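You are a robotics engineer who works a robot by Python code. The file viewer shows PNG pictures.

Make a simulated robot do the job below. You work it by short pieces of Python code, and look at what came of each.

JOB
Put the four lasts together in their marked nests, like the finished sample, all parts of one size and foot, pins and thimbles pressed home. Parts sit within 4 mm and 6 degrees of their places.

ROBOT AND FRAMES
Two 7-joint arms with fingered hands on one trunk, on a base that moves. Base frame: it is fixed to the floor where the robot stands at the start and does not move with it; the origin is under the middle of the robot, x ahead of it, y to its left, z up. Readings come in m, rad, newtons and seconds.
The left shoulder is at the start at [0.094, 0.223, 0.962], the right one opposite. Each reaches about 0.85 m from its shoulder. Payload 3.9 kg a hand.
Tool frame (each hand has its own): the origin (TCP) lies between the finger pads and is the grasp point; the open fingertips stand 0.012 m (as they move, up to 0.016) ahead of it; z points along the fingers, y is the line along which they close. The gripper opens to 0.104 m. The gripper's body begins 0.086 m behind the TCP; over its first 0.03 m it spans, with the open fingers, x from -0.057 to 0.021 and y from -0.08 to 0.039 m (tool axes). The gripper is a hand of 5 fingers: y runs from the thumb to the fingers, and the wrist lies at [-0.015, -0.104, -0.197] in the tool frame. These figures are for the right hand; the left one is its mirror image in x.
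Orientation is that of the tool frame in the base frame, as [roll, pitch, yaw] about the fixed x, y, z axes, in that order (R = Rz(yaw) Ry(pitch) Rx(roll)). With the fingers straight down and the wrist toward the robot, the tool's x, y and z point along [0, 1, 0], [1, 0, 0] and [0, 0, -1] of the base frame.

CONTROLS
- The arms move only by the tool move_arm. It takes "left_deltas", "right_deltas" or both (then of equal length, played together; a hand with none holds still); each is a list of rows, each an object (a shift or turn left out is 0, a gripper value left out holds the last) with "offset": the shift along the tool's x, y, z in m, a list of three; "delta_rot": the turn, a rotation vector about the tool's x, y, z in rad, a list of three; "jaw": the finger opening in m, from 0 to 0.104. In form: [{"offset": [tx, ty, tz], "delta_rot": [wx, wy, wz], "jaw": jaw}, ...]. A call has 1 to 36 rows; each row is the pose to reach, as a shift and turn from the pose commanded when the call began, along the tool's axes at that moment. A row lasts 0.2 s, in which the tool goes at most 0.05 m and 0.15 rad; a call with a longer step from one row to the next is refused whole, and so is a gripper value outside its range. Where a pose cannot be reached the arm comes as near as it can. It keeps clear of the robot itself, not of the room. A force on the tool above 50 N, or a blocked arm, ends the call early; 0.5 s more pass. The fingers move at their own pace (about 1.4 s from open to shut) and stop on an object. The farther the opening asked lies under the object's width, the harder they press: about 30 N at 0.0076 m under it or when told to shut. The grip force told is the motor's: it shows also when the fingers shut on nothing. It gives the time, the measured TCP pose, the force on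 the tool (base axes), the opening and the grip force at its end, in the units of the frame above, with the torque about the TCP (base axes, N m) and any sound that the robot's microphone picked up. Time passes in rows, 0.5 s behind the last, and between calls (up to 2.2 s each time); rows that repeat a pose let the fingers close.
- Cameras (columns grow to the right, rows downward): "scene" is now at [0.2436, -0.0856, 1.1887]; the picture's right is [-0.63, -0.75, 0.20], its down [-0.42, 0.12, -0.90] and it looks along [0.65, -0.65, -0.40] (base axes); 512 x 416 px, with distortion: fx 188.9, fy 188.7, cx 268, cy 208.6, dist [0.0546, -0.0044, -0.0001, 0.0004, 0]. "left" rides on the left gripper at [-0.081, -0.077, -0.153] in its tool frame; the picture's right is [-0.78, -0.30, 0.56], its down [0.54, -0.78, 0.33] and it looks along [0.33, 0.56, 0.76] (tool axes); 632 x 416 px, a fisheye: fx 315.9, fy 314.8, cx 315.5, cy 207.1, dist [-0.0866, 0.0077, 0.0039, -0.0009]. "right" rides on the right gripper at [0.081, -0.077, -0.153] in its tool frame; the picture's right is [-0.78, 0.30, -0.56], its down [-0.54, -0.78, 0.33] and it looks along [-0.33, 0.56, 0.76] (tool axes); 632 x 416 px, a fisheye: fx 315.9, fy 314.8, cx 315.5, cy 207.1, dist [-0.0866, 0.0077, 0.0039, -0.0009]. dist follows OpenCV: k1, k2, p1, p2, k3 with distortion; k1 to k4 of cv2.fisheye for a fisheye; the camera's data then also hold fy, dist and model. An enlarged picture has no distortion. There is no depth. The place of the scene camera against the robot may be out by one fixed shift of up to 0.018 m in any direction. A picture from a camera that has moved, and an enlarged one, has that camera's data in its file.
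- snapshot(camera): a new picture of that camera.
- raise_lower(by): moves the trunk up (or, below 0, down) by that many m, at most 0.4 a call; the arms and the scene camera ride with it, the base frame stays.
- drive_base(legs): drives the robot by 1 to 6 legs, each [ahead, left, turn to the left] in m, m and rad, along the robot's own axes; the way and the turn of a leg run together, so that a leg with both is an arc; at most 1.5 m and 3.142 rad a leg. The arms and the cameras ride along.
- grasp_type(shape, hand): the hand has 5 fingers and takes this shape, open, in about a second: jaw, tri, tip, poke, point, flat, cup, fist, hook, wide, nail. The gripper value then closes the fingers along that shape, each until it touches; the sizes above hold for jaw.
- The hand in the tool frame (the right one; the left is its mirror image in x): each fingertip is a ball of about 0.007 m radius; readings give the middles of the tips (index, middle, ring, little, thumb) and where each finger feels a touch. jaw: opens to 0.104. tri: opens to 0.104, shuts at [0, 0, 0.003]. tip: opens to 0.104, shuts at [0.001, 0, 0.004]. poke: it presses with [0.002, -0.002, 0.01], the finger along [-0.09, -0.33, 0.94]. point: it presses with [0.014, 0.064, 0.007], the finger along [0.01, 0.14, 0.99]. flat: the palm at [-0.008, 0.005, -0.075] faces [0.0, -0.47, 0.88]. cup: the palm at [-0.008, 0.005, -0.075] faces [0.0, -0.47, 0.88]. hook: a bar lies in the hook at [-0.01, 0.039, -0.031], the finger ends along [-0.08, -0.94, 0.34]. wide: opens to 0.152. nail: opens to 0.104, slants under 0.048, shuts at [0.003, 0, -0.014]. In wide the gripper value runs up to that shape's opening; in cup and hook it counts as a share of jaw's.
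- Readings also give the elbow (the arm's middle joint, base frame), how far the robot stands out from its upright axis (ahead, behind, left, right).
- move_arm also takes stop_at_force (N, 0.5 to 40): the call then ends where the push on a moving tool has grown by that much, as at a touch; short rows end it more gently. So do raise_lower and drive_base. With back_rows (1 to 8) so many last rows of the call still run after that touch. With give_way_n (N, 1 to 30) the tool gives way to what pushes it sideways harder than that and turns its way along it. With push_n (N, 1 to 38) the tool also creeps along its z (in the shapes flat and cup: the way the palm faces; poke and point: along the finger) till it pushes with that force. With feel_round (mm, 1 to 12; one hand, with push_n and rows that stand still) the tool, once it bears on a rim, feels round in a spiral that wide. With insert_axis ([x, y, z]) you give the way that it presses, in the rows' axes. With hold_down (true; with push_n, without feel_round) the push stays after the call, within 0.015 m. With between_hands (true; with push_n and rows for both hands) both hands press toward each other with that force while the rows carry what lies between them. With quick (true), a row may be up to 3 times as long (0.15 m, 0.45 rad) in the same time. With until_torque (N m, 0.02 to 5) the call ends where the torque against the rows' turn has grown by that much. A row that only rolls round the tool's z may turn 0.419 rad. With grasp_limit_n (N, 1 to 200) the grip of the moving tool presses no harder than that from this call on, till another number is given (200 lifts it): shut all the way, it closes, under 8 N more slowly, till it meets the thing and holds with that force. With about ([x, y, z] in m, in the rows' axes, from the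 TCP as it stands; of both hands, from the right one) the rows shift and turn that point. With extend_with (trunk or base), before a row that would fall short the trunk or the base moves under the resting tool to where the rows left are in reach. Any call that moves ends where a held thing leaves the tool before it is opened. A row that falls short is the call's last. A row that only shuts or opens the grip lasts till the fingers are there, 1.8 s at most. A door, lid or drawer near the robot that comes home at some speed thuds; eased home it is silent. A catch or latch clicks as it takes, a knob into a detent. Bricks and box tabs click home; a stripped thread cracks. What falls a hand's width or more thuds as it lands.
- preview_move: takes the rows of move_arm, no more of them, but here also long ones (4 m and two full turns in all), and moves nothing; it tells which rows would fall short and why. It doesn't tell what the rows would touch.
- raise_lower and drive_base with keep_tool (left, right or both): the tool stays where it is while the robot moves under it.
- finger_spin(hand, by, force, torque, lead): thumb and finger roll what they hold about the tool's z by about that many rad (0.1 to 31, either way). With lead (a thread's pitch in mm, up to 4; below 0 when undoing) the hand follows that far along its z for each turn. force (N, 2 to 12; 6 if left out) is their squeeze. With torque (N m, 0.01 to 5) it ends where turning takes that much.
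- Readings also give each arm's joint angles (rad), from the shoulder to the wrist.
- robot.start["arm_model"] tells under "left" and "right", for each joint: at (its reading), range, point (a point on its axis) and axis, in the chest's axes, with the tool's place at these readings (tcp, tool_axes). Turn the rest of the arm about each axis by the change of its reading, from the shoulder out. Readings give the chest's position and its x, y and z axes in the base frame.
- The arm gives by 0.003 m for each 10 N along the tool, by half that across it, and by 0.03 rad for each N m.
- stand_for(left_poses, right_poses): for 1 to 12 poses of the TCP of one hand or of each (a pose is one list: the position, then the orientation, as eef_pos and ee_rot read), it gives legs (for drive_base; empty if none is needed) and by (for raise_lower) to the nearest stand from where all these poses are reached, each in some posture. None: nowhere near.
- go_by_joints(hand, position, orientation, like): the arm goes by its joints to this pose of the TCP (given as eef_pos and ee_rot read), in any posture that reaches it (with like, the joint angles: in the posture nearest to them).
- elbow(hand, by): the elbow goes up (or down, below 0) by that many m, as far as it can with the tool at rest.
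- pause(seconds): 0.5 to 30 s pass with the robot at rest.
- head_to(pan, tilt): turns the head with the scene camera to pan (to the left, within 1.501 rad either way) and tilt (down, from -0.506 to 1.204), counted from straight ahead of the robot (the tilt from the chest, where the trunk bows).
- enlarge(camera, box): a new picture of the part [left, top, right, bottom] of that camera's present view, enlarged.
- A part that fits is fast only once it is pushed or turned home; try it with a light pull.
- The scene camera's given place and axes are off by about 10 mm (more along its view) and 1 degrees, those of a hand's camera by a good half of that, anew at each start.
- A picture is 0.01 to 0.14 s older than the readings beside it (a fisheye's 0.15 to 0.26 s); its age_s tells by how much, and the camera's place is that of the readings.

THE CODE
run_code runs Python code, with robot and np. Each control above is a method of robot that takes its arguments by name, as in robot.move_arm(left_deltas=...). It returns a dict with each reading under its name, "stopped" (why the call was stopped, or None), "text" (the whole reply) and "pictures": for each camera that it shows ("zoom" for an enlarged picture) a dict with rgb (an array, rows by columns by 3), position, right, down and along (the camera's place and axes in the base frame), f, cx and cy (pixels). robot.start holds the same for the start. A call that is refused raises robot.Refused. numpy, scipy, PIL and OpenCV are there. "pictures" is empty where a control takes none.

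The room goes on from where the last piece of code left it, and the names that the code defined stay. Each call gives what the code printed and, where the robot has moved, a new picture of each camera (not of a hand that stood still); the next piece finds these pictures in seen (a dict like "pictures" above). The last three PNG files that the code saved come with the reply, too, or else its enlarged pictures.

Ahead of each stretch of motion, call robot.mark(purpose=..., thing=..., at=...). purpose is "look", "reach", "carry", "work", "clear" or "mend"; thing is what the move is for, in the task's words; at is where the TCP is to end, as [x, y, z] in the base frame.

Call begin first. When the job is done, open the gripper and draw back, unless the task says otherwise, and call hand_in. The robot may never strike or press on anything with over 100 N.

Request:
begin()

```text
The code runs in /workdir/runs/start0.
clock: 0.0
left_eef_pos: [0.4365, -0.0025, 1.0244]
left_ee_rot: [-3.139, 0.0, 1.572]
left_wrist_force: [0.4, -0.1, 1.1]
left_wrist_torque: [0.0, -0.02, -0.04]
left_grip_width: 0.1037
left_gripper_force: 0.1
left_shape: jaw
left_fingertips: [[-0.0056, 0.0579, 0.002], [0.011, 0.0591, 0.0045], [0.0281, 0.0597, 0.0001], [0.0426, 0.0575, -0.0184], [0.0002, -0.0583, 0.002]]
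left_joint angles: [2.295, 0.257, -1.114, 1.862, 1.468, -2.011, 1.534]
left_elbow: [0.3824, 0.289, 1.1034]
right_eef_pos: [0.3583, -0.4086, 1.0631]
right_ee_rot: [-3.139, -0.001, 1.571]
right_wrist_force: [-0.3, -0.2, 0.5]
right_wrist_torque: [0.03, 0.01, -0.01]
right_grip_width: 0.1036
right_gripper_force: 0.1
right_shape: jaw
right_fingertips: [[0.0061, 0.0577, 0.0034], [-0.0109, 0.0593, 0.0036], [-0.0274, 0.0591, -0.0004], [-0.0437, 0.0574, -0.0185], [-0.0009, -0.0591, 0.0024]]
right_joint angles: [0.901, 1.939, 0.248, 1.925, -1.157, 1.621, -2.723]
right_elbow: [0.0406, -0.5279, 1.0734]
trunk travel left (down, up): [-0.1, 0.291]
robot x, y, heading: [0.0021, 0.0007, -0.0]
stands out: [0.513, 0.446, 0.353, 0.604]
chest position: [0.0564, -0.0031, 0.9721]
chest axes: [[0.9549, 0.0005, -0.2969], [0.0, 1.0, 0.0018], [0.2969, -0.0018, 0.9549]]
head pan, tilt: [-0.726, 0.187]
at 0 s; pictures: scene, right, left
```

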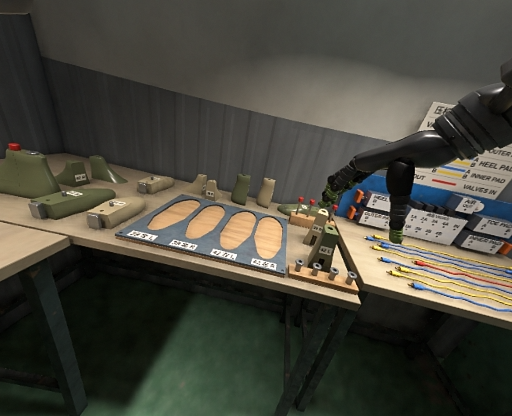

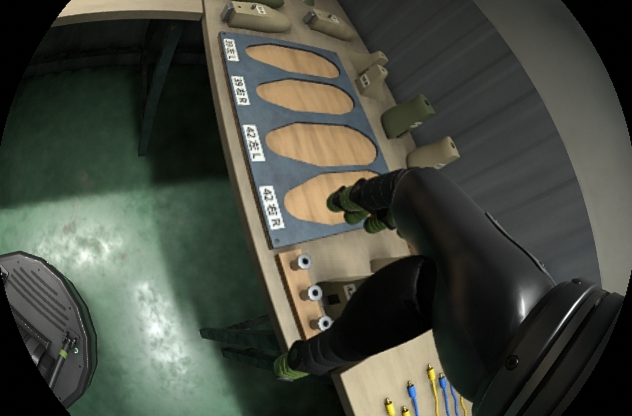

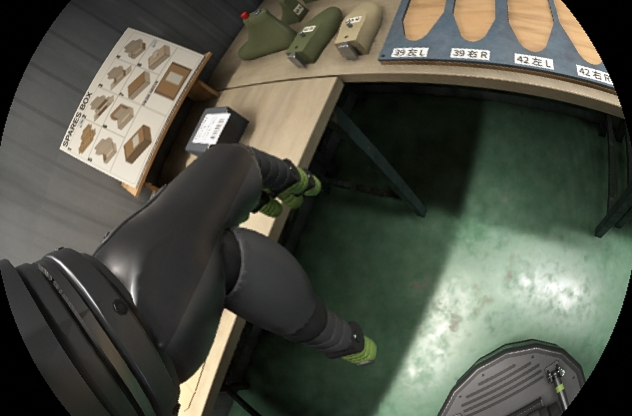

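```python
import numpy as np, cv2, json
from PIL import Image
print(robot.start.keys())
for k,v in robot.start['pictures'].items():
    print(k,{a:b for a,b in v.items() if a!='rgb'})
print(robot.start['arm_model'])
def zoom(cam,box,name=None):
    r=robot.enlarge(camera=cam,box=box)
    p=r['pictures']['zoom']
    if name: Image.fromarray(p['rgb']).save(name)
    return p
z1=zoom('scene',[0,130,130,240],'z1.png')
z2=zoom('scene',[110,160,290,290],'z2.png')
z3=zoom('scene',[260,180,370,300],'z3.png')
print({a:b for a,b in z1.items() if a!='rgb'}, z1['rgb'].shape)
```

```text
dict_keys(['stopped', 'text', 'clock', 'left_eef_pos', 'left_ee_rot', 'left_wrist_force', 'left_wrist_torque', 'left_grip_width', 'left_gripper_force', 'left_shape', 'left_fingertips', 'left_joint angles', 'left_elbow', 'right_eef_pos', 'right_ee_rot', 'right_wrist_force', 'right_wrist_torque', 'right_grip_width', 'right_gripper_force', 'right_shape', 'right_fingertips', 'right_joint angles', 'right_elbow', 'trunk travel left (down, up)', 'robot x, y, heading', 'stands out', 'chest position', 'chest axes', 'head pan, tilt', 'pictures', 'arm_model'])
scene {'position': array([ 0.2436, -0.0856,  1.1887]), 'right': array([-0.6345, -0.7477,  0.1959]), 'down': array([-0.4238,  0.1247, -0.8971]), 'along': array([ 0.6463, -0.6522, -0.396 ]), 'f': 188.9, 'cx': 268.0, 'cy': 208.6, 'fy': 188.7, 'dist': array([ 0.0546, -0.0044, -0.0001,  0.0004,  0.    ]), 'model': 'radial', 'age_s': 0.047}
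right {'position': array([ 0.2815, -0.3257,  1.2152]), 'right': array([ 0.2979, -0.7766,  0.5552]), 'down': array([-0.777 , -0.5352, -0.3315]), 'along': array([ 0.5546, -0.3326, -0.7628]), 'f': 315.9, 'cx': 315.5, 'cy': 207.1, 'fy': 314.8, 'dist': array([-0.0866,  0.0077,  0.0039, -0.0009]), 'model': 'fisheye', 'age_s': 0.18}
left {'position': array([ 0.3608, -0.0849,  1.1761]), 'right': array([-0.2947, -0.7764, -0.5571]), 'down': array([-0.7783,  0.5333, -0.3315]), 'along': array([ 0.5544,  0.3359, -0.7614]), 'f': 315.9, 'cx': 315.5, 'cy': 207.1, 'fy': 314.8, 'dist': array([-0.0866,  0.0077,  0.0039, -0.0009]), 'model': 'fisheye', 'age_s': 0.205}
{'left': {'at': [2.29563, 0.25621, -1.11317, 1.86157, 1.46695, -2.01062, 1.53467], 'range': [[-1.15192, 2.96706], [-0.40143, 2.56563], [-2.56563, 2.56563], [0.03491, 2.51327], [-2.86234, 2.86234], [-2.00713, 2.00713], [-3.00197, 3.00197]], 'point': [[0.0385, 0.1553, 0.0], [0.0385, 0.2248, -0.0001], [0.1096, 0.2498, 0.063], [0.273, 0.2908, 0.2199], [0.2546, 0.2032, 0.2619], [0.1875, 0.0175, 0.3192], [0.2322, 0.0174, 0.287]], 'axis': [[-0.0005, -1.0, 0.0018], [-0.6641, 0.0017, 0.7476], [-0.7234, -0.2542, -0.642], [0.6793, -0.4289, -0.5956], [0.3261, 0.9034, -0.2785], [-0.5835, -0.0394, -0.8112], [-0.8118, 0.0017, 0.5839]], 'slides': [False, False, False, False, False, False, False], 'tcp': [0.3458, 0.002, 0.1619], 'tool_axes': [[-0.0005, 1.0, -0.0036], [0.9549, 0.0016, 0.2969], [0.297, -0.0033, -0.9549]]}, 'right': {'at': [0.90111, 1.93889, 0.24853, 1.92475, -1.1575, 1.62071, -2.72324], 'range': [[-1.15192, 2.96706], [-0.40143, 2.56563], [-2.56563, 2.56563], [0.03491, 2.51327], [-2.86234, 2.86234], [-2.00713, 2.00713], [-3.00197, 3.00197]], 'point': [[0.0383, -0.1518, 0.0006], [0.0383, -0.2213, 0.0007], [0.0105, -0.3129, 0.0228],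 [-0.046, -0.525, 0.0923], [-0.0008, -0.5024, 0.1772], [0.1005, -0.4186, 0.3354], [0.1451, -0.4187, 0.3033]], 'axis': [[-0.0005, -1.0, 0.0018], [-0.6196, -0.001, -0.785], [-0.283, -0.9325, 0.2246], [-0.8621, 0.3499, 0.3666], [0.4924, 0.4075, 0.7691], [-0.2366, 0.913, -0.3322], [0.812, -0.002, -0.5837]], 'slides': [False, False, False, False, False, False, False], 'tcp': [0.2588, -0.4041, 0.178], 'tool_axes': [[0.0006, 1.0, -0.0025], [0.9548, 0.0002, 0.2972], [0.2972, -0.0026, -0.9548]]}}
{'position': array([ 0.2436, -0.0856,  1.1887]), 'right': array([-0.6345, -0.7477,  0.1959]), 'down': array([-0.4238,  0.1247, -0.8971]), 'along': array([ 0.6463, -0.6522, -0.396 ]), 'f': 736.1, 'cx': 969.4, 'cy': 296.5, 'age_s': 0.047} (416, 512, 3)
at 0 s; pictures: z1.png, z2.png, z3.png
```

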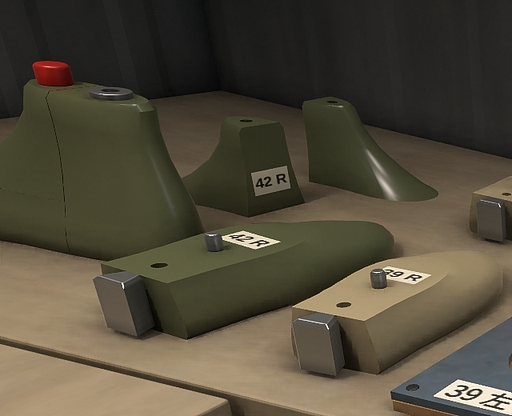

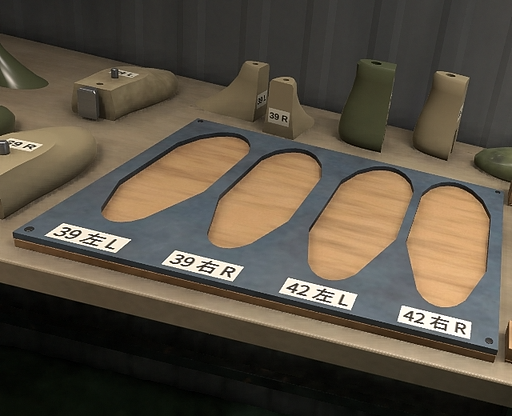

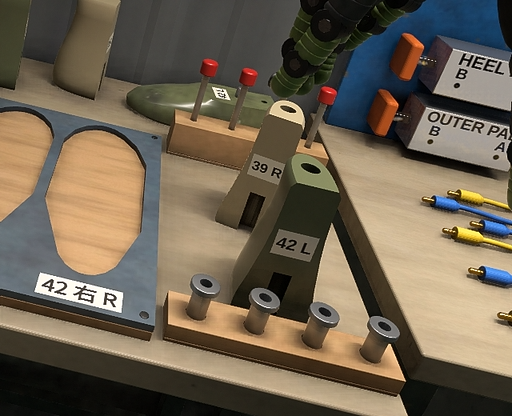

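```python
z1=zoom('left',[200,0,400,100],'z1.png')
z2=zoom('right',[210,0,470,190],'z2.png')
z3=zoom('scene',[0,135,70,200],'z3.png')
```

```text
at 0 s; pictures: z1.png, z2.png, z3.png
```

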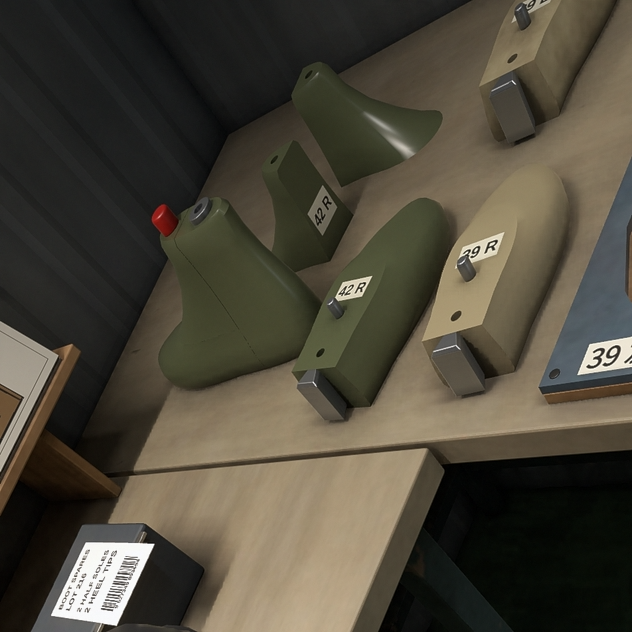

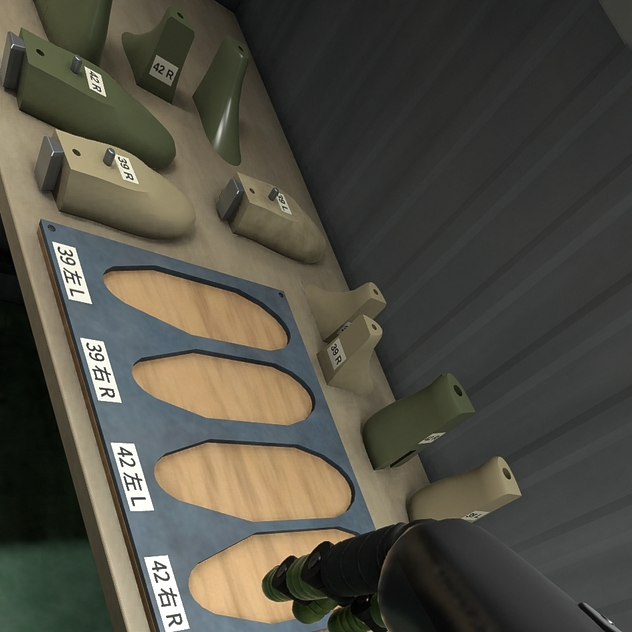

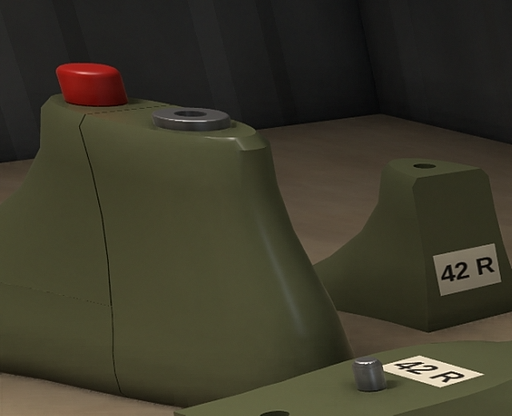

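```python
from scipy.spatial.transform import Rotation as Rot
from scipy.optimize import least_squares
np.set_printoptions(precision=4,suppress=True,linewidth=160)
def ray(p,u,v):
    m=p.get('model')
    fx=p['f'];fy=p.get('fy',fx)
    K=np.array([[fx,0,p['cx']],[0,fy,p['cy']],[0,0,1.]])
    pt=np.array([[[u,v]]],float)
    if m=='fisheye':
        x=(u-p['cx'])/fx;y=(v-p['cy'])/fy;rd=np.hypot(x,y);k=p['dist'];th=rd
        for _ in range(30):
            f=th*(1+k[0]*th**2+k[1]*th**4+k[2]*th**6+k[3]*th**8)-rd
            df=1+3*k[0]*th**2+5*k[1]*th**4+7*k[2]*th**6+9*k[3]*th**8
            th-=f/df
        s=np.sin(th)/max(rd,1e-9); d=np.array([x*s,y*s,np.cos(th)])
    elif m=='radial':
        n=cv2.undistortPointsIter(pt,K,np.array(p['dist']),None,None,(3,100,1e-9))[0,0]; d=np.array([n[0],n[1],1])
    else:
        d=np.array([(u-p['cx'])/fx,(v-p['cy'])/fy,1])
    w=d[0]*np.array(p['right'])+d[1]*np.array(p['down'])+d[2]*np.array(p['along'])
    return np.array(p['position']),w/np.linalg.norm(w)
def proj(p,X):
    X=np.atleast_2d(np.array(X,float))-p['position']
    c=np.stack([X@p['right'],X@p['down'],X@p['along']],1)
    m=p.get('model');fx=p['f'];fy=p.get('fy',fx)
    if m=='fisheye':
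        r=np.hypot(c[:,0],c[:,1]);th=np.arctan2(r,c[:,2]);k=p['dist']
        rd=th*(1+k[0]*th**2+k[1]*th**4+k[2]*th**6+k[3]*th**8)
        x=c[:,0]*rd/np.maximum(r,1e-9);y=c[:,1]*rd/np.maximum(r,1e-9)
    else:
        x=c[:,0]/c[:,2];y=c[:,1]/c[:,2]
        if m=='radial':
            k=p['dist'];r2=x*x+y*y;s=1+k[0]*r2+k[1]*r2**2+k[4]*r2**3
            x,y=x*s+2*k[2]*x*y+k[3]*(r2+2*x*x),y*s+k[2]*(r2+2*y*y)+2*k[3]*x*y
    return np.stack([fx*x+p['cx'],fy*y+p['cy']],1)
def onz(p,u,v,z):
    o,d=ray(p,u,v);return o+d*(z-o[2])/d[2]
def tri(obs):
    A=np.zeros((3,3));b=np.zeros(3);rs=[ray(*o) for o in obs]
    for o,d in rs:
        M=np.eye(3)-np.outer(d,d);A+=M;b+=M@o
    X=np.linalg.solve(A,b)
    return X,[float(np.linalg.norm(np.cross(X-o,d))) for o,d in rs]
S0=robot.start['pictures']
zs2=zoom('scene',[110,160,290,290])
zs1=zoom('scene',[0,130,130,240])
print('screw FL',tri([(z1,555,374),(z2,51,228),(zs2,29,229)]), tri([(z1,555,374),(z2,51,228)]))
print('screw BL',tri([(z2,281,294),(zs2,201,122)]))
print('42R pinhole',tri([(z1,320,353),(z2,41,51),(zs1,159,265)]),tri([(z1,320,353),(z2,41,51)]))
print('39R pinhole',tri([(z1,456,316),(z2,76,152),(zs1,344,305)]),tri([(z1,456,316),(z2,76,152)]))
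print('42R block top',tri([(z1,275,160),(z2,181,16),(zs1,245,121)]))
print('42L block top',tri([(z1,311,73),(z2,239,48),(zs1,332,101)]))
print('heel green',tri([(z2,458,391),(zs2,377,63)]))
print('heel beige',tri([(z2,505,473),(zs2,452,74)]))
print('blk39R',tri([(z2,375,325),(zs2,283,80)]))
print('blk39L',tri([(z2,376,293),(zs2,255,64)]))
```

```text
screw FL (array([ 0.839 , -0.1477,  0.8053]), [0.014061117961196438, 0.015175014930019961, 0.028116377899856538]) (array([ 0.8277, -0.1596,  0.8031]), [0.0031277368792631184, 0.00312773687926305])
screw BL (array([ 1.1227, -0.3973,  0.7809]), [0.02200994971780564, 0.02200994971780604])
42R pinhole (array([ 1.0411, -0.0142,  0.8296]), [0.01785545293910021, 0.017273403287411254, 0.034247544617392926]) (array([ 1.0225, -0.0313,  0.8272]), [0.0025182974013981244, 0.0025182974013984185])
39R pinhole (array([ 0.9293, -0.1183,  0.8343]), [0.015165114637743771, 0.01644290099432228, 0.030550323732053276]) (array([ 0.9163, -0.1313,  0.8309]), [0.0031885481745018342, 0.0031885481745017276])
42R block top (array([ 1.2836, -0.0744,  0.8766]), [0.01886034679993206, 0.022106098802037552, 0.040240824019369584])
42L block top (array([ 1.337 , -0.1481,  0.8862]), [0.01839042355729838, 0.023784915306068417, 0.0415249526901297])
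heel green (array([ 0.9901, -0.6397,  0.924 ]), [0.02147759345006083, 0.021477593450060943])
heel beige (array([ 0.8897, -0.7231,  0.9379]), [0.02042919537350243, 0.020429195373502764])
blk39R (array([ 1.0982, -0.5255,  0.8589]), [0.02223753804506575, 0.022237538045065588])
blk39L (array([ 1.1752, -0.5089,  0.8607]), [0.024798227624586798, 0.024798227624586226])
at 0 s; pictures: 008_zoom.png, 009_zoom.png
```

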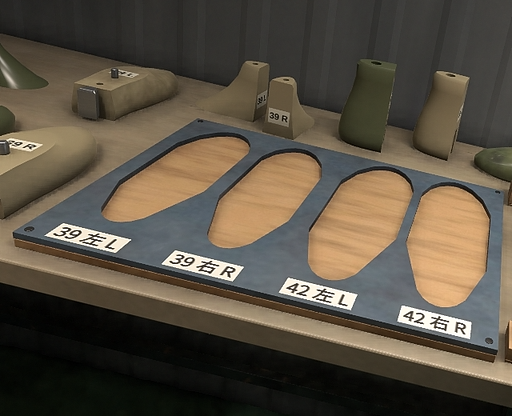

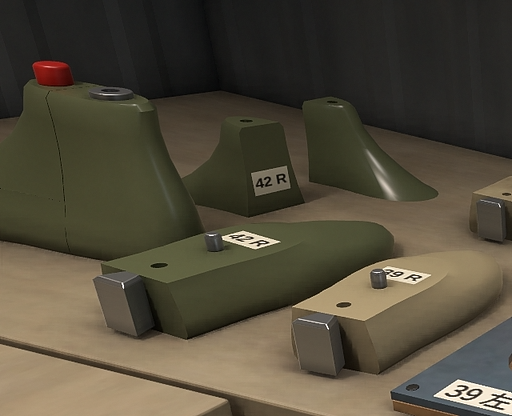

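```python
from PIL import ImageDraw
def topview(p,z,xr,yr,res=0.002,name=None,grid=0.1,T=None):
    xs=np.arange(xr[1],xr[0],-res);ys=np.arange(yr[1],yr[0],-res)
    XX,YY=np.meshgrid(xs,ys,indexing='ij')
    P=np.stack([XX.ravel(),YY.ravel(),np.full(XX.size,z)],1)
    if T is not None: P=T(P)
    uv=proj(p,P).astype(np.float32)
    front=((P-p['position'])@p['along'])>0.02
    uv[~front]=-100
    im=cv2.remap(p['rgb'],uv[:,0].reshape(XX.shape),uv[:,1].reshape(XX.shape),cv2.INTER_CUBIC)
    I=Image.fromarray(im);D=ImageDraw.Draw(I)
    if grid:
        for x in np.arange(np.ceil(xr[0]/grid)*grid,xr[1],grid):
            r=(xr[1]-x)/res;D.line([(0,r),(I.width,r)],fill=(255,255,0),width=1);D.text((2,r),'%.2f'%x,fill=(255,255,255))
        for y in np.arange(np.ceil(yr[0]/grid)*grid,yr[1],grid):
            c=(yr[1]-y)/res;D.line([(c,0),(c,I.height)],fill=(255,255,0),width=1);D.text((c+2,2),'%.2f'%y,fill=(255,255,255))
    if name:I.save(name)
    return I
topview(S0['scene'],0.79,(-0.2,1.6),(-1.3,0.7),name='t1.png')
topview(S0['right'],0.79,(-0.2,1.6),(-1.3,0.7),name='t2.png')
topview(S0['left'],0.79,(-0.2,1.6),(-1.0,1.0),name='t3.png')
```

```text
at 0 s; pictures: t1.png, t2.png, t3.png
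```

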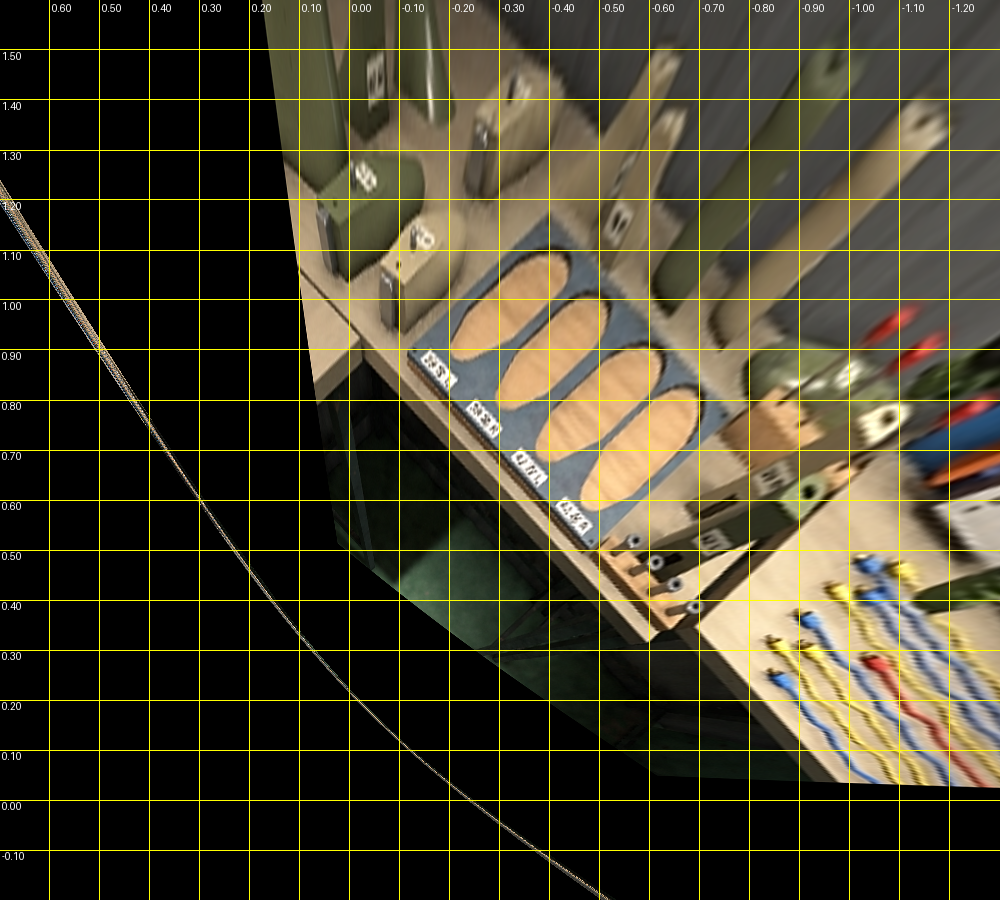

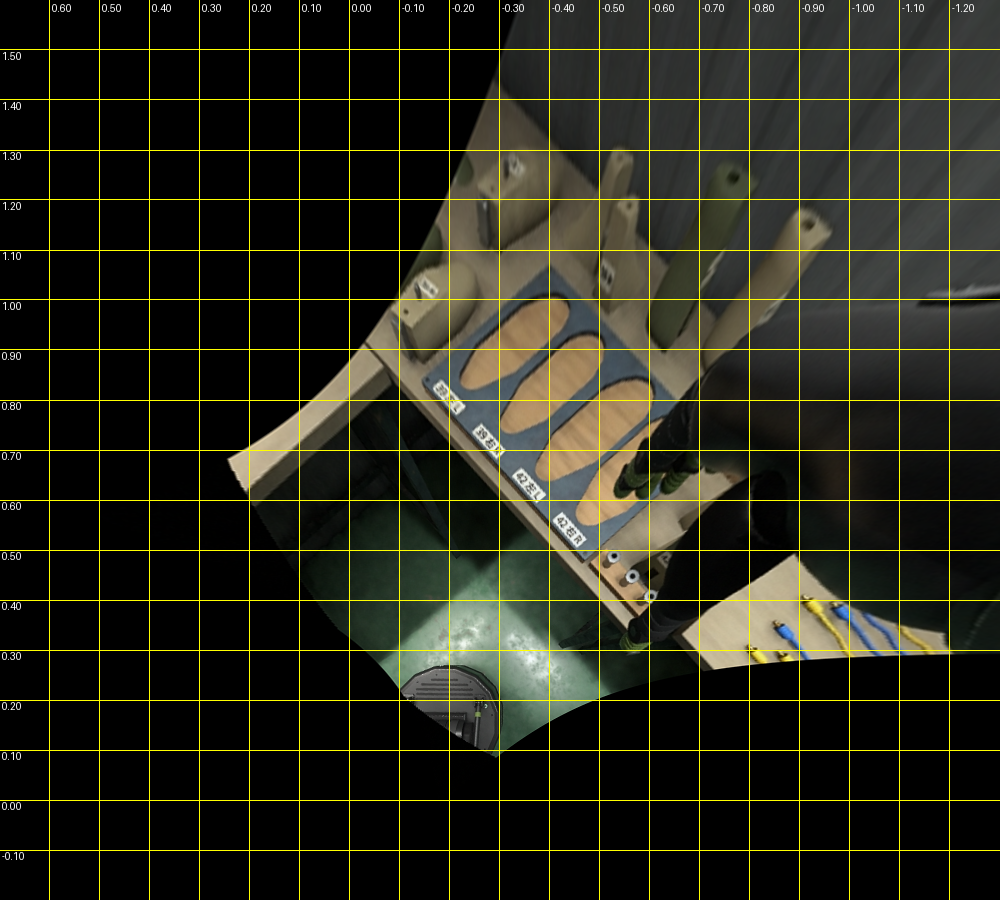

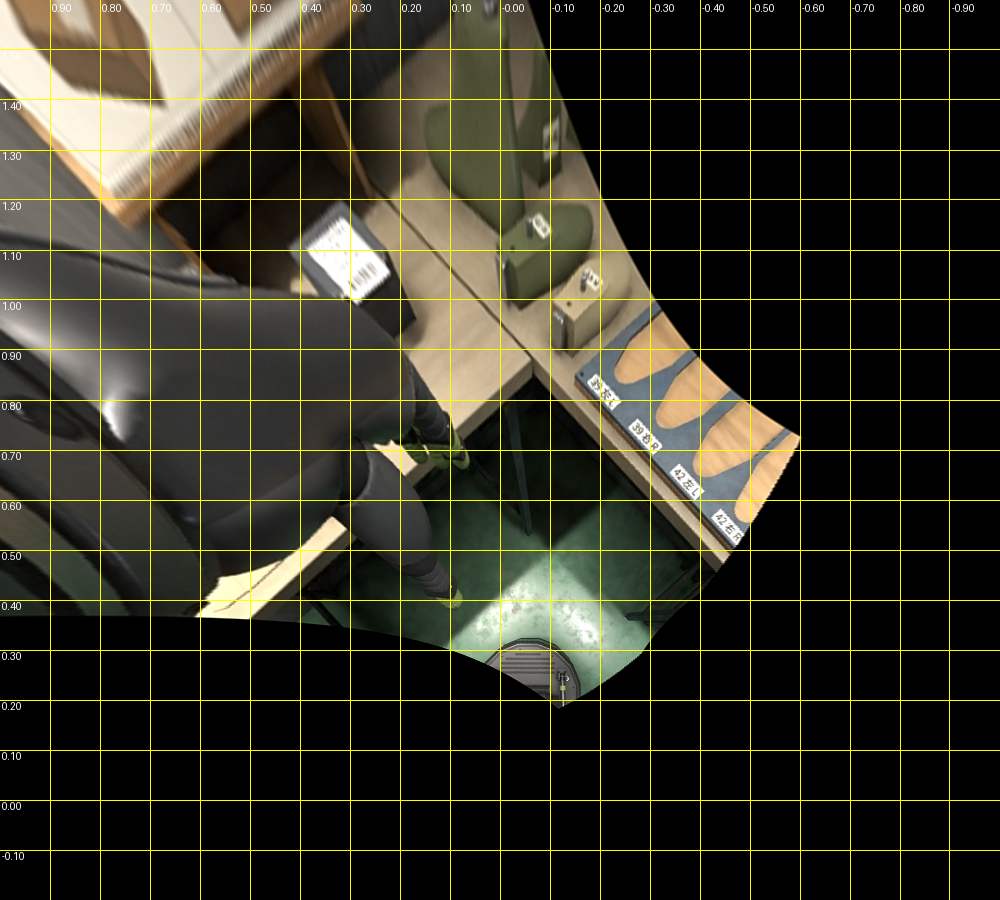

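```python
a=zoom('left',[400,280,632,416],'z1.png')
b=zoom('right',[0,230,180,416],'z2.png')
c=zoom('scene',[0,200,400,416],'z3.png')
print(tri([(S0['right'],63,354),(S0['left'],560,388)]))
print('leg foot left',tri([(S0['right'],143,155),(S0['left'],421,214)]), onz(S0['right'],143,155,0),onz(S0['left'],421,214,0),onz(S0['scene'],78,410,0))
print('leg foot right',onz(S0['right'],203,332,0),onz(S0['left'],598,235,0),onz(S0['right'],225,350,0))
for z in (0.15,0.25):
  print([onz(S0['right'],u,v,z) for u,v in [(10,252),(60,275),(90,320),(97,360),(85,400)]])
  print([onz(S0['left'],u,v,z) for u,v in [(440,412),(470,365),(530,340),(570,352),(587,378)]])
print('side table', [onz(S0['left'],u,v,0.78) for u,v in [(335,76),(310,140),(225,312),(182,414)]])
print('corner',tri([(S0['right'],200,12),(S0['left'],335,76)]))
```

```text
(array([ 0.0476, -0.1753,  0.3012]), [0.0033501759663993975, 0.0033501759663993767])
leg foot left (array([ 0.9565,  0.0206, -0.1579]), [0.003164485361196575, 0.0031644853611965677]) [ 0.8758 -0.0189  0.    ] [0.889  0.0076 0.    ] [0.9092 0.0484 0.    ]
leg foot right [ 0.3684 -0.6024  0.    ] [ 0.3728 -0.6026  0.    ] [ 0.3395 -0.713   0.    ]
[array([0.1738, 0.2053, 0.15  ]), array([ 0.2457, -0.0287,  0.15  ]), array([ 0.1806, -0.1966,  0.15  ]), array([ 0.0656, -0.2697,  0.15  ]), array([-0.1089, -0.2733,  0.15  ])]
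[array([0.1392, 0.2122, 0.15  ]), array([0.2586, 0.0636, 0.15  ]), array([ 0.2269, -0.1482,  0.15  ]), array([ 0.0982, -0.2627,  0.15  ]), array([-0.0373, -0.2947,  0.15  ])]
[array([0.1839, 0.1554, 0.25  ]), array([ 0.2491, -0.0566,  0.25  ]), array([ 0.19  , -0.2088,  0.25  ]), array([ 0.0859, -0.275 ,  0.25  ]), array([-0.0722, -0.2782,  0.25  ])]
[array([0.1608, 0.1832, 0.25  ]), array([0.2685, 0.0492, 0.25  ]), array([ 0.24  , -0.1421,  0.25  ]), array([ 0.1238, -0.2453,  0.25  ]), array([ 0.0015, -0.2742,  0.25  ])]
side table [array([ 0.9012, -0.0583,  0.78  ]), array([0.7857, 0.0514, 0.78  ]), array([0.5643, 0.3474, 0.78  ]), array([0.3698, 0.6024, 0.78  ])]
corner (array([ 0.8737, -0.0594,  0.7916]), [0.006830313012323462, 0.006830313012323761])
at 0 s; pictures: z1.png, z2.png, z3.png
```

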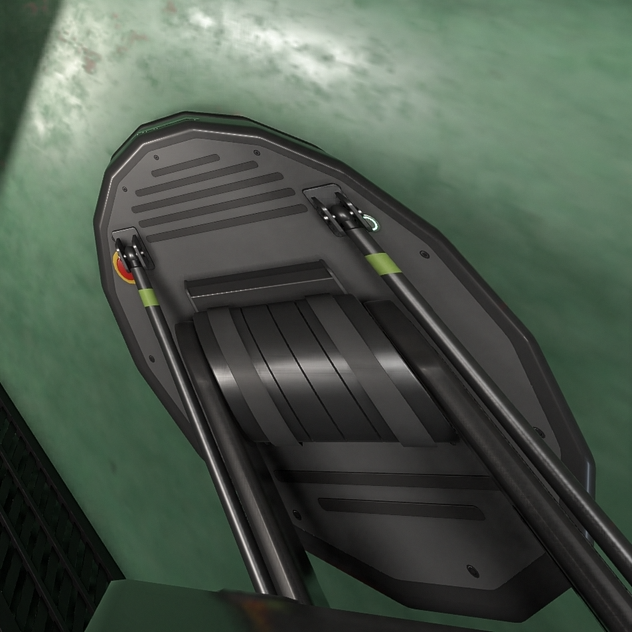

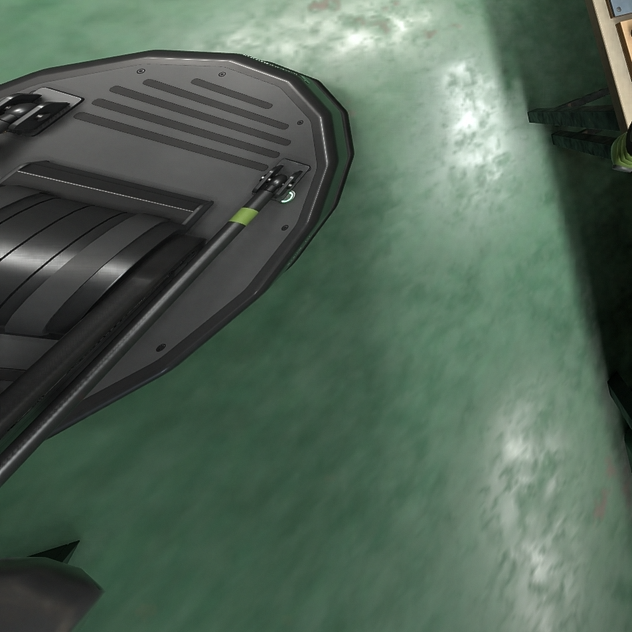

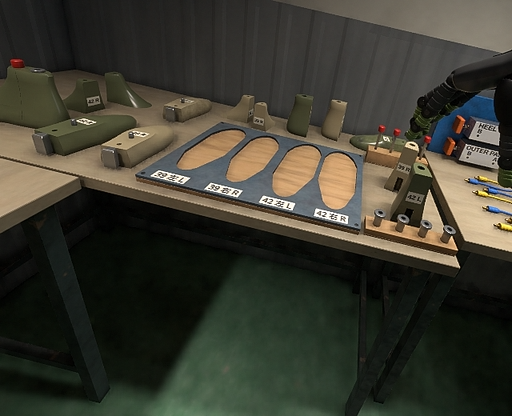

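```python
import time
H=np.radians(-47.0)
EU=np.array([np.cos(H),np.sin(H),0]);EV=np.array([-np.sin(H),np.cos(H),0]);EZ=np.array([0,0,1.])
RB=np.stack([EU,EV,EZ],1)
def W(u,v,z): return u*EU+v*EV+z*EZ
def B(X): return np.array(X)@RB
# keep calibration views of the start
START_Z={'left':zoom('left',[200,0,400,100]),'left2':zoom('left',[360,0,620,100]),'right':zoom('right',[210,0,470,190]),'right2':zoom('right',[220,130,420,340])}
def leg_to(state,x,y,h):
    x0,y0,h0=state['robot x, y, heading']
    d=np.array([x-x0,y-y0]);c,s=np.cos(h0),np.sin(h0);d=np.array([c*d[0]+s*d[1],-s*d[0]+c*d[1]]);th=h-h0
    V=np.eye(2) if abs(th)<1e-6 else np.array([[np.sin(th)/th,-(1-np.cos(th))/th],[(1-np.cos(th))/th,np.sin(th)/th]])
    a=np.linalg.solve(V,d);return [float(a[0]),float(a[1]),float(th)]
tgt=W(0.38,0.27,0)
robot.mark(purpose='reach',thing='bench with the last parts and nests',at=list(map(float,W(0.82,0.27,1.19))))
r=robot.raise_lower(by=0.17);print(r['text'])
leg=leg_to(r,tgt[0],tgt[1],H);print(leg)
r=robot.drive_base(legs=[leg]);print(r['text'])
r=robot.head_to(pan=0.0,tilt=0.65);print(r['text'])
ST=r
```

```text
clock: 2.7
left_eef_pos: [0.4372, -0.0029, 1.1925]
left_ee_rot: [-3.139, 0.0, 1.572]
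left_wrist_force: [1.2, 0.0, -0.2]
left_wrist_torque: [0.05, 0.0, 0.02]
left_grip_width: 0.1037
left_gripper_force: 0.0
left_shape: jaw
left_fingertips: [[-0.0056, 0.0579, 0.002], [0.011, 0.0591, 0.0045], [0.0281, 0.0597, 0.0001], [0.0426, 0.0575, -0.0184], [0.0002, -0.0583, 0.002]]
left_joint angles: [1.874, 0.227, -1.066, 1.73, 1.218, -2.009, 1.326]
left_elbow: [0.3389, 0.2793, 1.2418]
right_eef_pos: [0.3586, -0.4082, 1.2327]
right_ee_rot: [-3.139, -0.006, 1.572]
right_wrist_force: [0.8, 0.1, 0.6]
right_wrist_torque: [-0.03, 0.03, 0.0]
right_grip_width: 0.1036
right_gripper_force: 0.1
right_shape: jaw
right_fingertips: [[0.0061, 0.0577, 0.0034], [-0.0109, 0.0593, 0.0036], [-0.0274, 0.0591, -0.0004], [-0.0437, 0.0574, -0.0185], [-0.0009, -0.0591, 0.0024]]
right_joint angles: [0.358, 1.997, 0.316, 1.85, -1.194, 1.41, -2.752]
right_elbow: [0.0016, -0.5194, 1.2914]
trunk travel left (down, up): [-0.27, 0.121]
robot x, y, heading: [0.0021, 0.0007, -0.0]
stands out: [0.513, 0.384, 0.344, 0.597]
chest position: [-0.0129, -0.0022, 1.1541]
chest axes: [[0.9985, 0.0001, -0.0556], [0.0, 1.0, 0.002], [0.0556, -0.002, 0.9984]]
head pan, tilt: [-0.726, 0.187]
[0.4674959821603916, 0.09730766558536838, -0.8203047484373349]
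clock: 5.8
left_eef_pos: [0.7456, -0.4249, 1.1939]
left_ee_rot: [3.141, 0.0, 0.736]
left_wrist_force: [-0.1, 0.2, -0.1]
left_wrist_torque: [0.04, -0.01, -0.04]
left_grip_width: 0.1037
left_gripper_force: 0.1
left_shape: jaw
left_fingertips: [[-0.0056, 0.0579, 0.002], [0.011, 0.0591, 0.0045], [0.0281, 0.0597, 0.0001], [0.0426, 0.0575, -0.0184], [0.0002, -0.0583, 0.002]]
left_joint angles: [1.876, 0.225, -1.066, 1.73, 1.218, -2.009, 1.326]
left_elbow: [0.8908, -0.1641, 1.243]
right_eef_pos: [0.3933, -0.6391, 1.2338]
right_ee_rot: [-3.14, -0.002, 0.736]
right_wrist_force: [-0.3, -0.3, 0.1]
right_wrist_torque: [0.03, -0.01, -0.03]
right_grip_width: 0.1036
right_gripper_force: 0.0
right_shape: jaw
right_fingertips: [[0.0061, 0.0577, 0.0034], [-0.0109, 0.0593, 0.0036], [-0.0274, 0.0591, -0.0004], [-0.0437, 0.0574, -0.0185], [-0.0009, -0.0591, 0.0024]]
right_joint angles: [0.356, 2.0, 0.316, 1.85, -1.194, 1.41, -2.752]
right_elbow: [0.0714, -0.4494, 1.295]
trunk travel left (down, up): [-0.27, 0.122]
robot x, y, heading: [0.457, -0.1031, -0.832]
stands out: [0.511, 0.385, 0.344, 0.596]
chest position: [0.4452, -0.0909, 1.1542]
chest axes: [[0.6699, -0.7405, -0.0539], [0.7416, 0.6708, 0.0019], [0.0347, -0.0413, 0.9985]]
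head pan, tilt: [-0.726, 0.187]
clock: 7.3
left_eef_pos: [0.7471, -0.4255, 1.1936]
left_ee_rot: [3.141, 0.0, 0.736]
left_wrist_force: [-0.4, -0.1, 0.5]
left_wrist_torque: [0.02, -0.01, 0.0]
left_grip_width: 0.1037
left_gripper_force: 0.1
left_shape: jaw
left_fingertips: [[-0.0056, 0.0579, 0.002], [0.011, 0.0591, 0.0045], [0.0281, 0.0597, 0.0001], [0.0426, 0.0575, -0.0184], [0.0002, -0.0583, 0.002]]
left_joint angles: [1.876, 0.225, -1.066, 1.73, 1.218, -2.009, 1.326]
left_elbow: [0.8894, -0.1623, 1.2424]
right_eef_pos: [0.3939, -0.6406, 1.2334]
right_ee_rot: [-3.138, -0.002, 0.736]
right_wrist_force: [-0.3, 0.0, -0.1]
right_wrist_torque: [-0.01, 0.0, -0.04]
right_grip_width: 0.1036
right_gripper_force: 0.1
right_shape: jaw
right_fingertips: [[0.0061, 0.0577, 0.0034], [-0.0109, 0.0593, 0.0036], [-0.0274, 0.0591, -0.0004], [-0.0437, 0.0574, -0.0185], [-0.0009, -0.0591, 0.0024]]
right_joint angles: [0.356, 2.0, 0.318, 1.85, -1.194, 1.41, -2.752]
right_elbow: [0.0733, -0.4513, 1.2956]
trunk travel left (down, up): [-0.27, 0.122]
robot x, y, heading: [0.457, -0.1032, -0.832]
stands out: [0.512, 0.384, 0.344, 0.596]
chest position: [0.4451, -0.092, 1.1551]
chest axes: [[0.67, -0.7403, -0.0552], [0.7415, 0.6709, 0.0019], [0.0357, -0.0422, 0.9985]]
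head pan, tilt: [0.0, 0.649]
at 7 s; pictures: scene, right, left, 014_zoom.png, 015_zoom.png, 016_zoom.png
```

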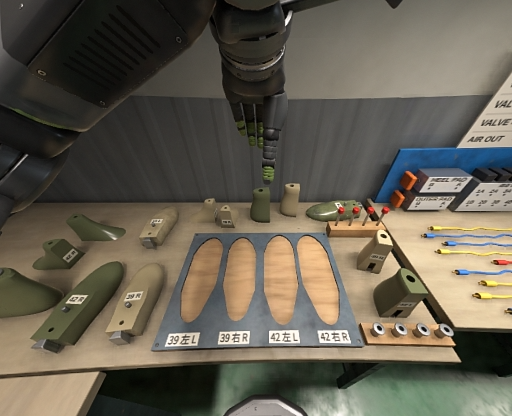

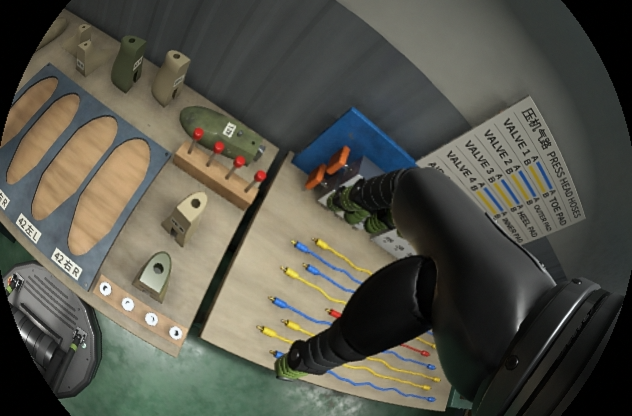

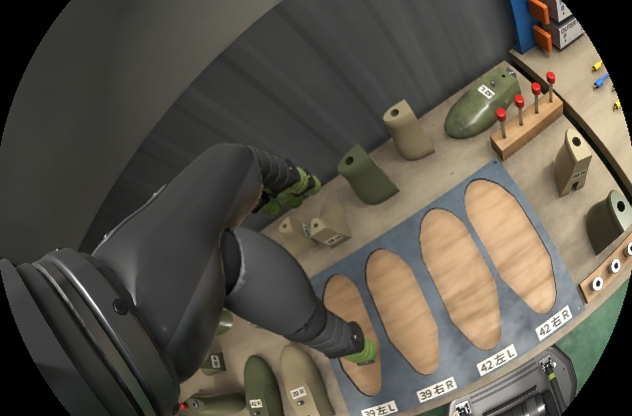

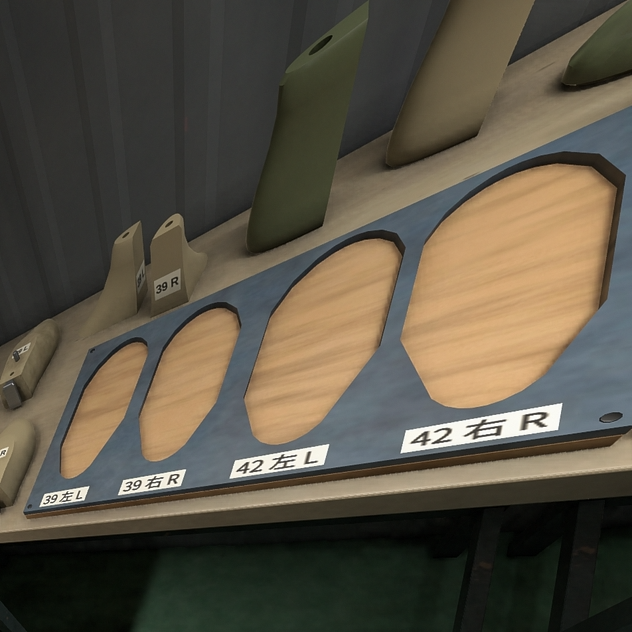

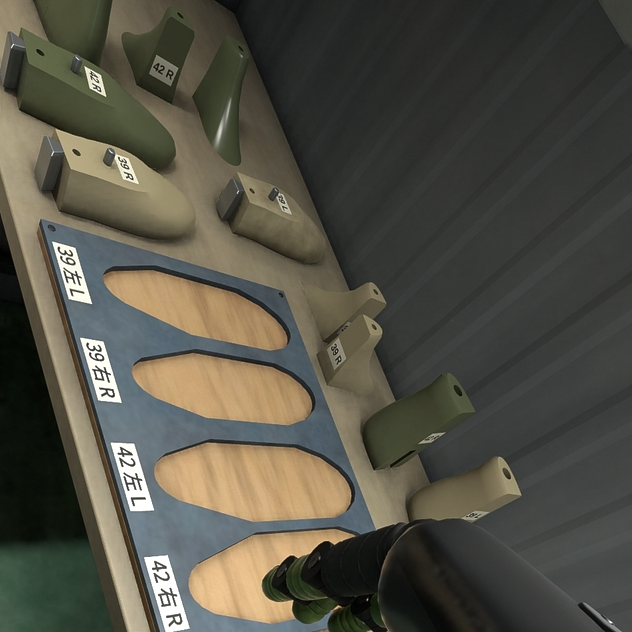

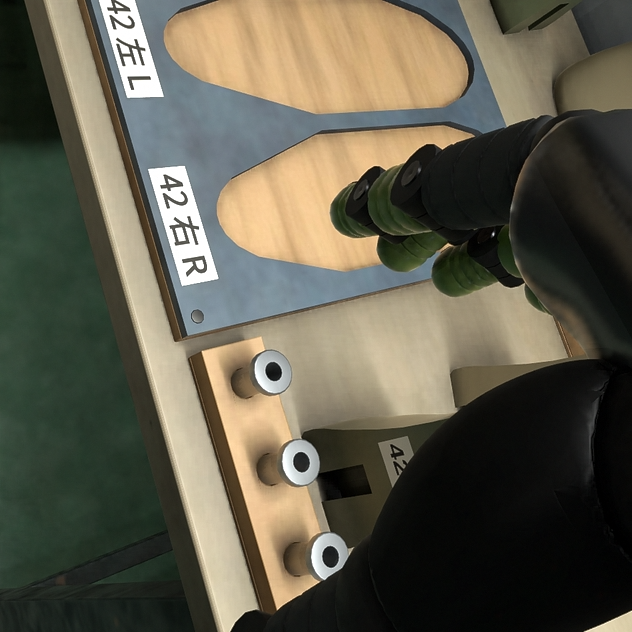

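```python
import pickle,os
VIEWS={}
def cap(cam,box,key,save=True,parent=None):
    if parent is None: parent=robot.snapshot(camera=cam)['pictures'][cam]
    p=zoom(cam,box) if box is not None else dict(parent)
    p=dict(p);p['cam']=cam
    p['pR']=np.stack([parent['right'],parent['down'],parent['along']],1);p['pp']=np.array(parent['position'])
    p['state']={k:v for k,v in ST.items() if k not in('pictures','text')}
    VIEWS[key]=p
    if save: Image.fromarray(p['rgb']).save(key+'.png')
    return p
def adopt(p,cam,parent,key,state):
    p=dict(p);p['cam']=cam;p['pR']=np.stack([parent['right'],parent['down'],parent['along']],1);p['pp']=np.array(parent['position'])
    p['state']={k:v for k,v in state.items() if k not in('pictures','text')};VIEWS[key]=p
adopt(zs1,'scene',S0['scene'],'s0a',robot.start);adopt(zs2,'scene',S0['scene'],'s0b',robot.start)
for k,c,n in [('left','left','l0a'),('left2','left','l0b'),('right','right','r0a'),('right2','right','r0b')]: adopt(START_Z[k],c,S0[c],n,robot.start)
for c in S0: adopt(S0[c],c,S0[c],c[0]+'0',robot.start)
for k,v in seen.items(): print(k,{a:b for a,b in v.items() if a!='rgb'})
cap('scene',[20,250,180,380],'s1a');cap('scene',[30,185,190,285],'s1b');cap('scene',[190,175,310,245],'s1c')
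```

```text
scene {'position': array([ 0.5425, -0.1992,  1.3525]), 'right': array([-0.7411, -0.6713, -0.0019]), 'down': array([-0.4339,  0.4812, -0.7617]), 'along': array([ 0.5123, -0.5637, -0.6479]), 'f': 188.9, 'cx': 268.0, 'cy': 208.6, 'fy': 188.7, 'dist': array([ 0.0546, -0.0044, -0.0001,  0.0004,  0.    ]), 'model': 'radial', 'age_s': 0.04}
right {'position': array([ 0.401 , -0.5284,  1.3858]), 'right': array([-0.3749, -0.7427,  0.5547]), 'down': array([-0.9185,  0.2161, -0.3313]), 'along': array([ 0.1263, -0.6338, -0.7632]), 'f': 315.9, 'cx': 315.5, 'cy': 207.1, 'fy': 314.8, 'dist': array([-0.0866,  0.0077,  0.0039, -0.0009]), 'model': 'fisheye', 'age_s': 0.173}
left {'position': array([ 0.6366, -0.4238,  1.3464]), 'right': array([-0.7743, -0.3017, -0.5561]), 'down': array([-0.126 ,  0.9349, -0.3318]), 'along': array([ 0.62  , -0.1868, -0.762 ]), 'f': 315.9, 'cx': 315.5, 'cy': 207.1, 'fy': 314.8, 'dist': array([-0.0866,  0.0077,  0.0039, -0.0009]), 'model': 'fisheye', 'age_s': 0.231}
at 7 s; pictures: s1a.png, s1b.png, s1c.png
```

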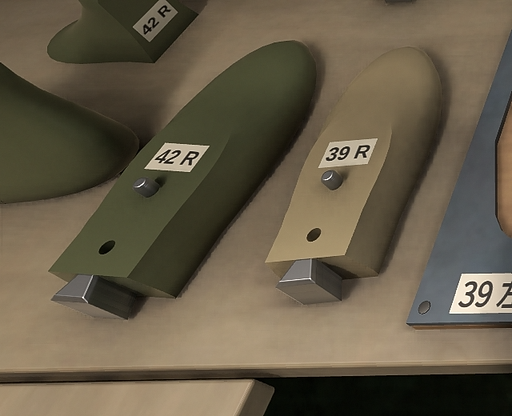

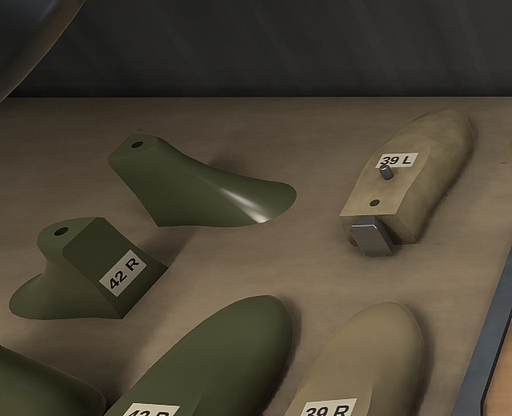

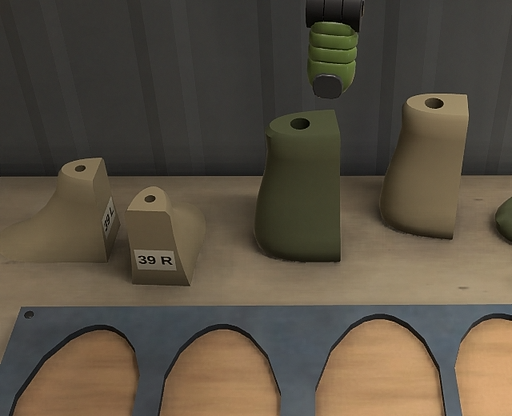

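```python
cap('scene',[295,180,405,260],'s1d');cap('scene',[335,225,465,360],'s1e');cap('scene',[145,222,370,365],'s1f')
```

```text
at 7 s; pictures: s1d.png, s1e.png, s1f.png
```

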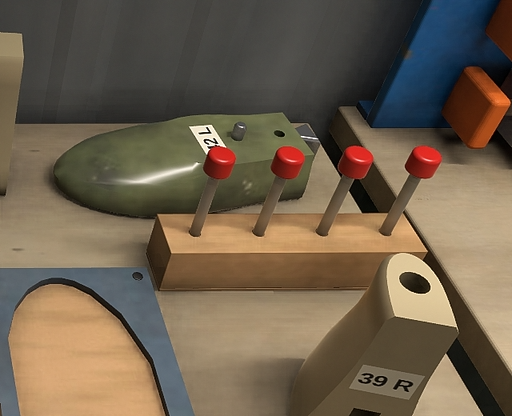

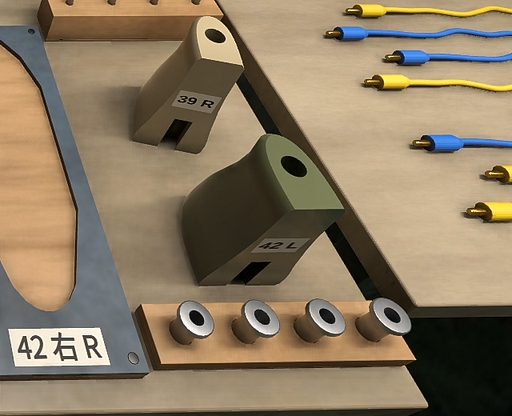

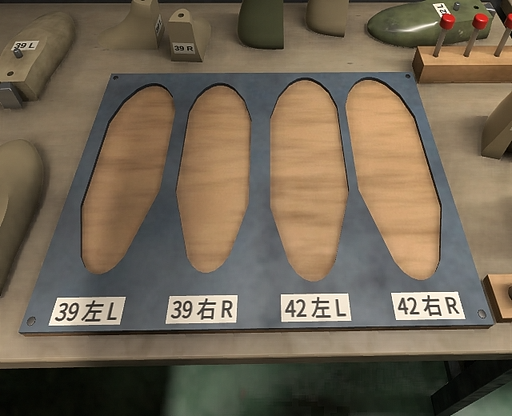

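```python
cap('right',[85,180,235,350],'r1a');cap('right',[150,85,285,215],'r1b');cap('left',[270,90,450,260],'l1a')
```

```text
at 7 s; pictures: r1a.png, r1b.png, l1a.png
```

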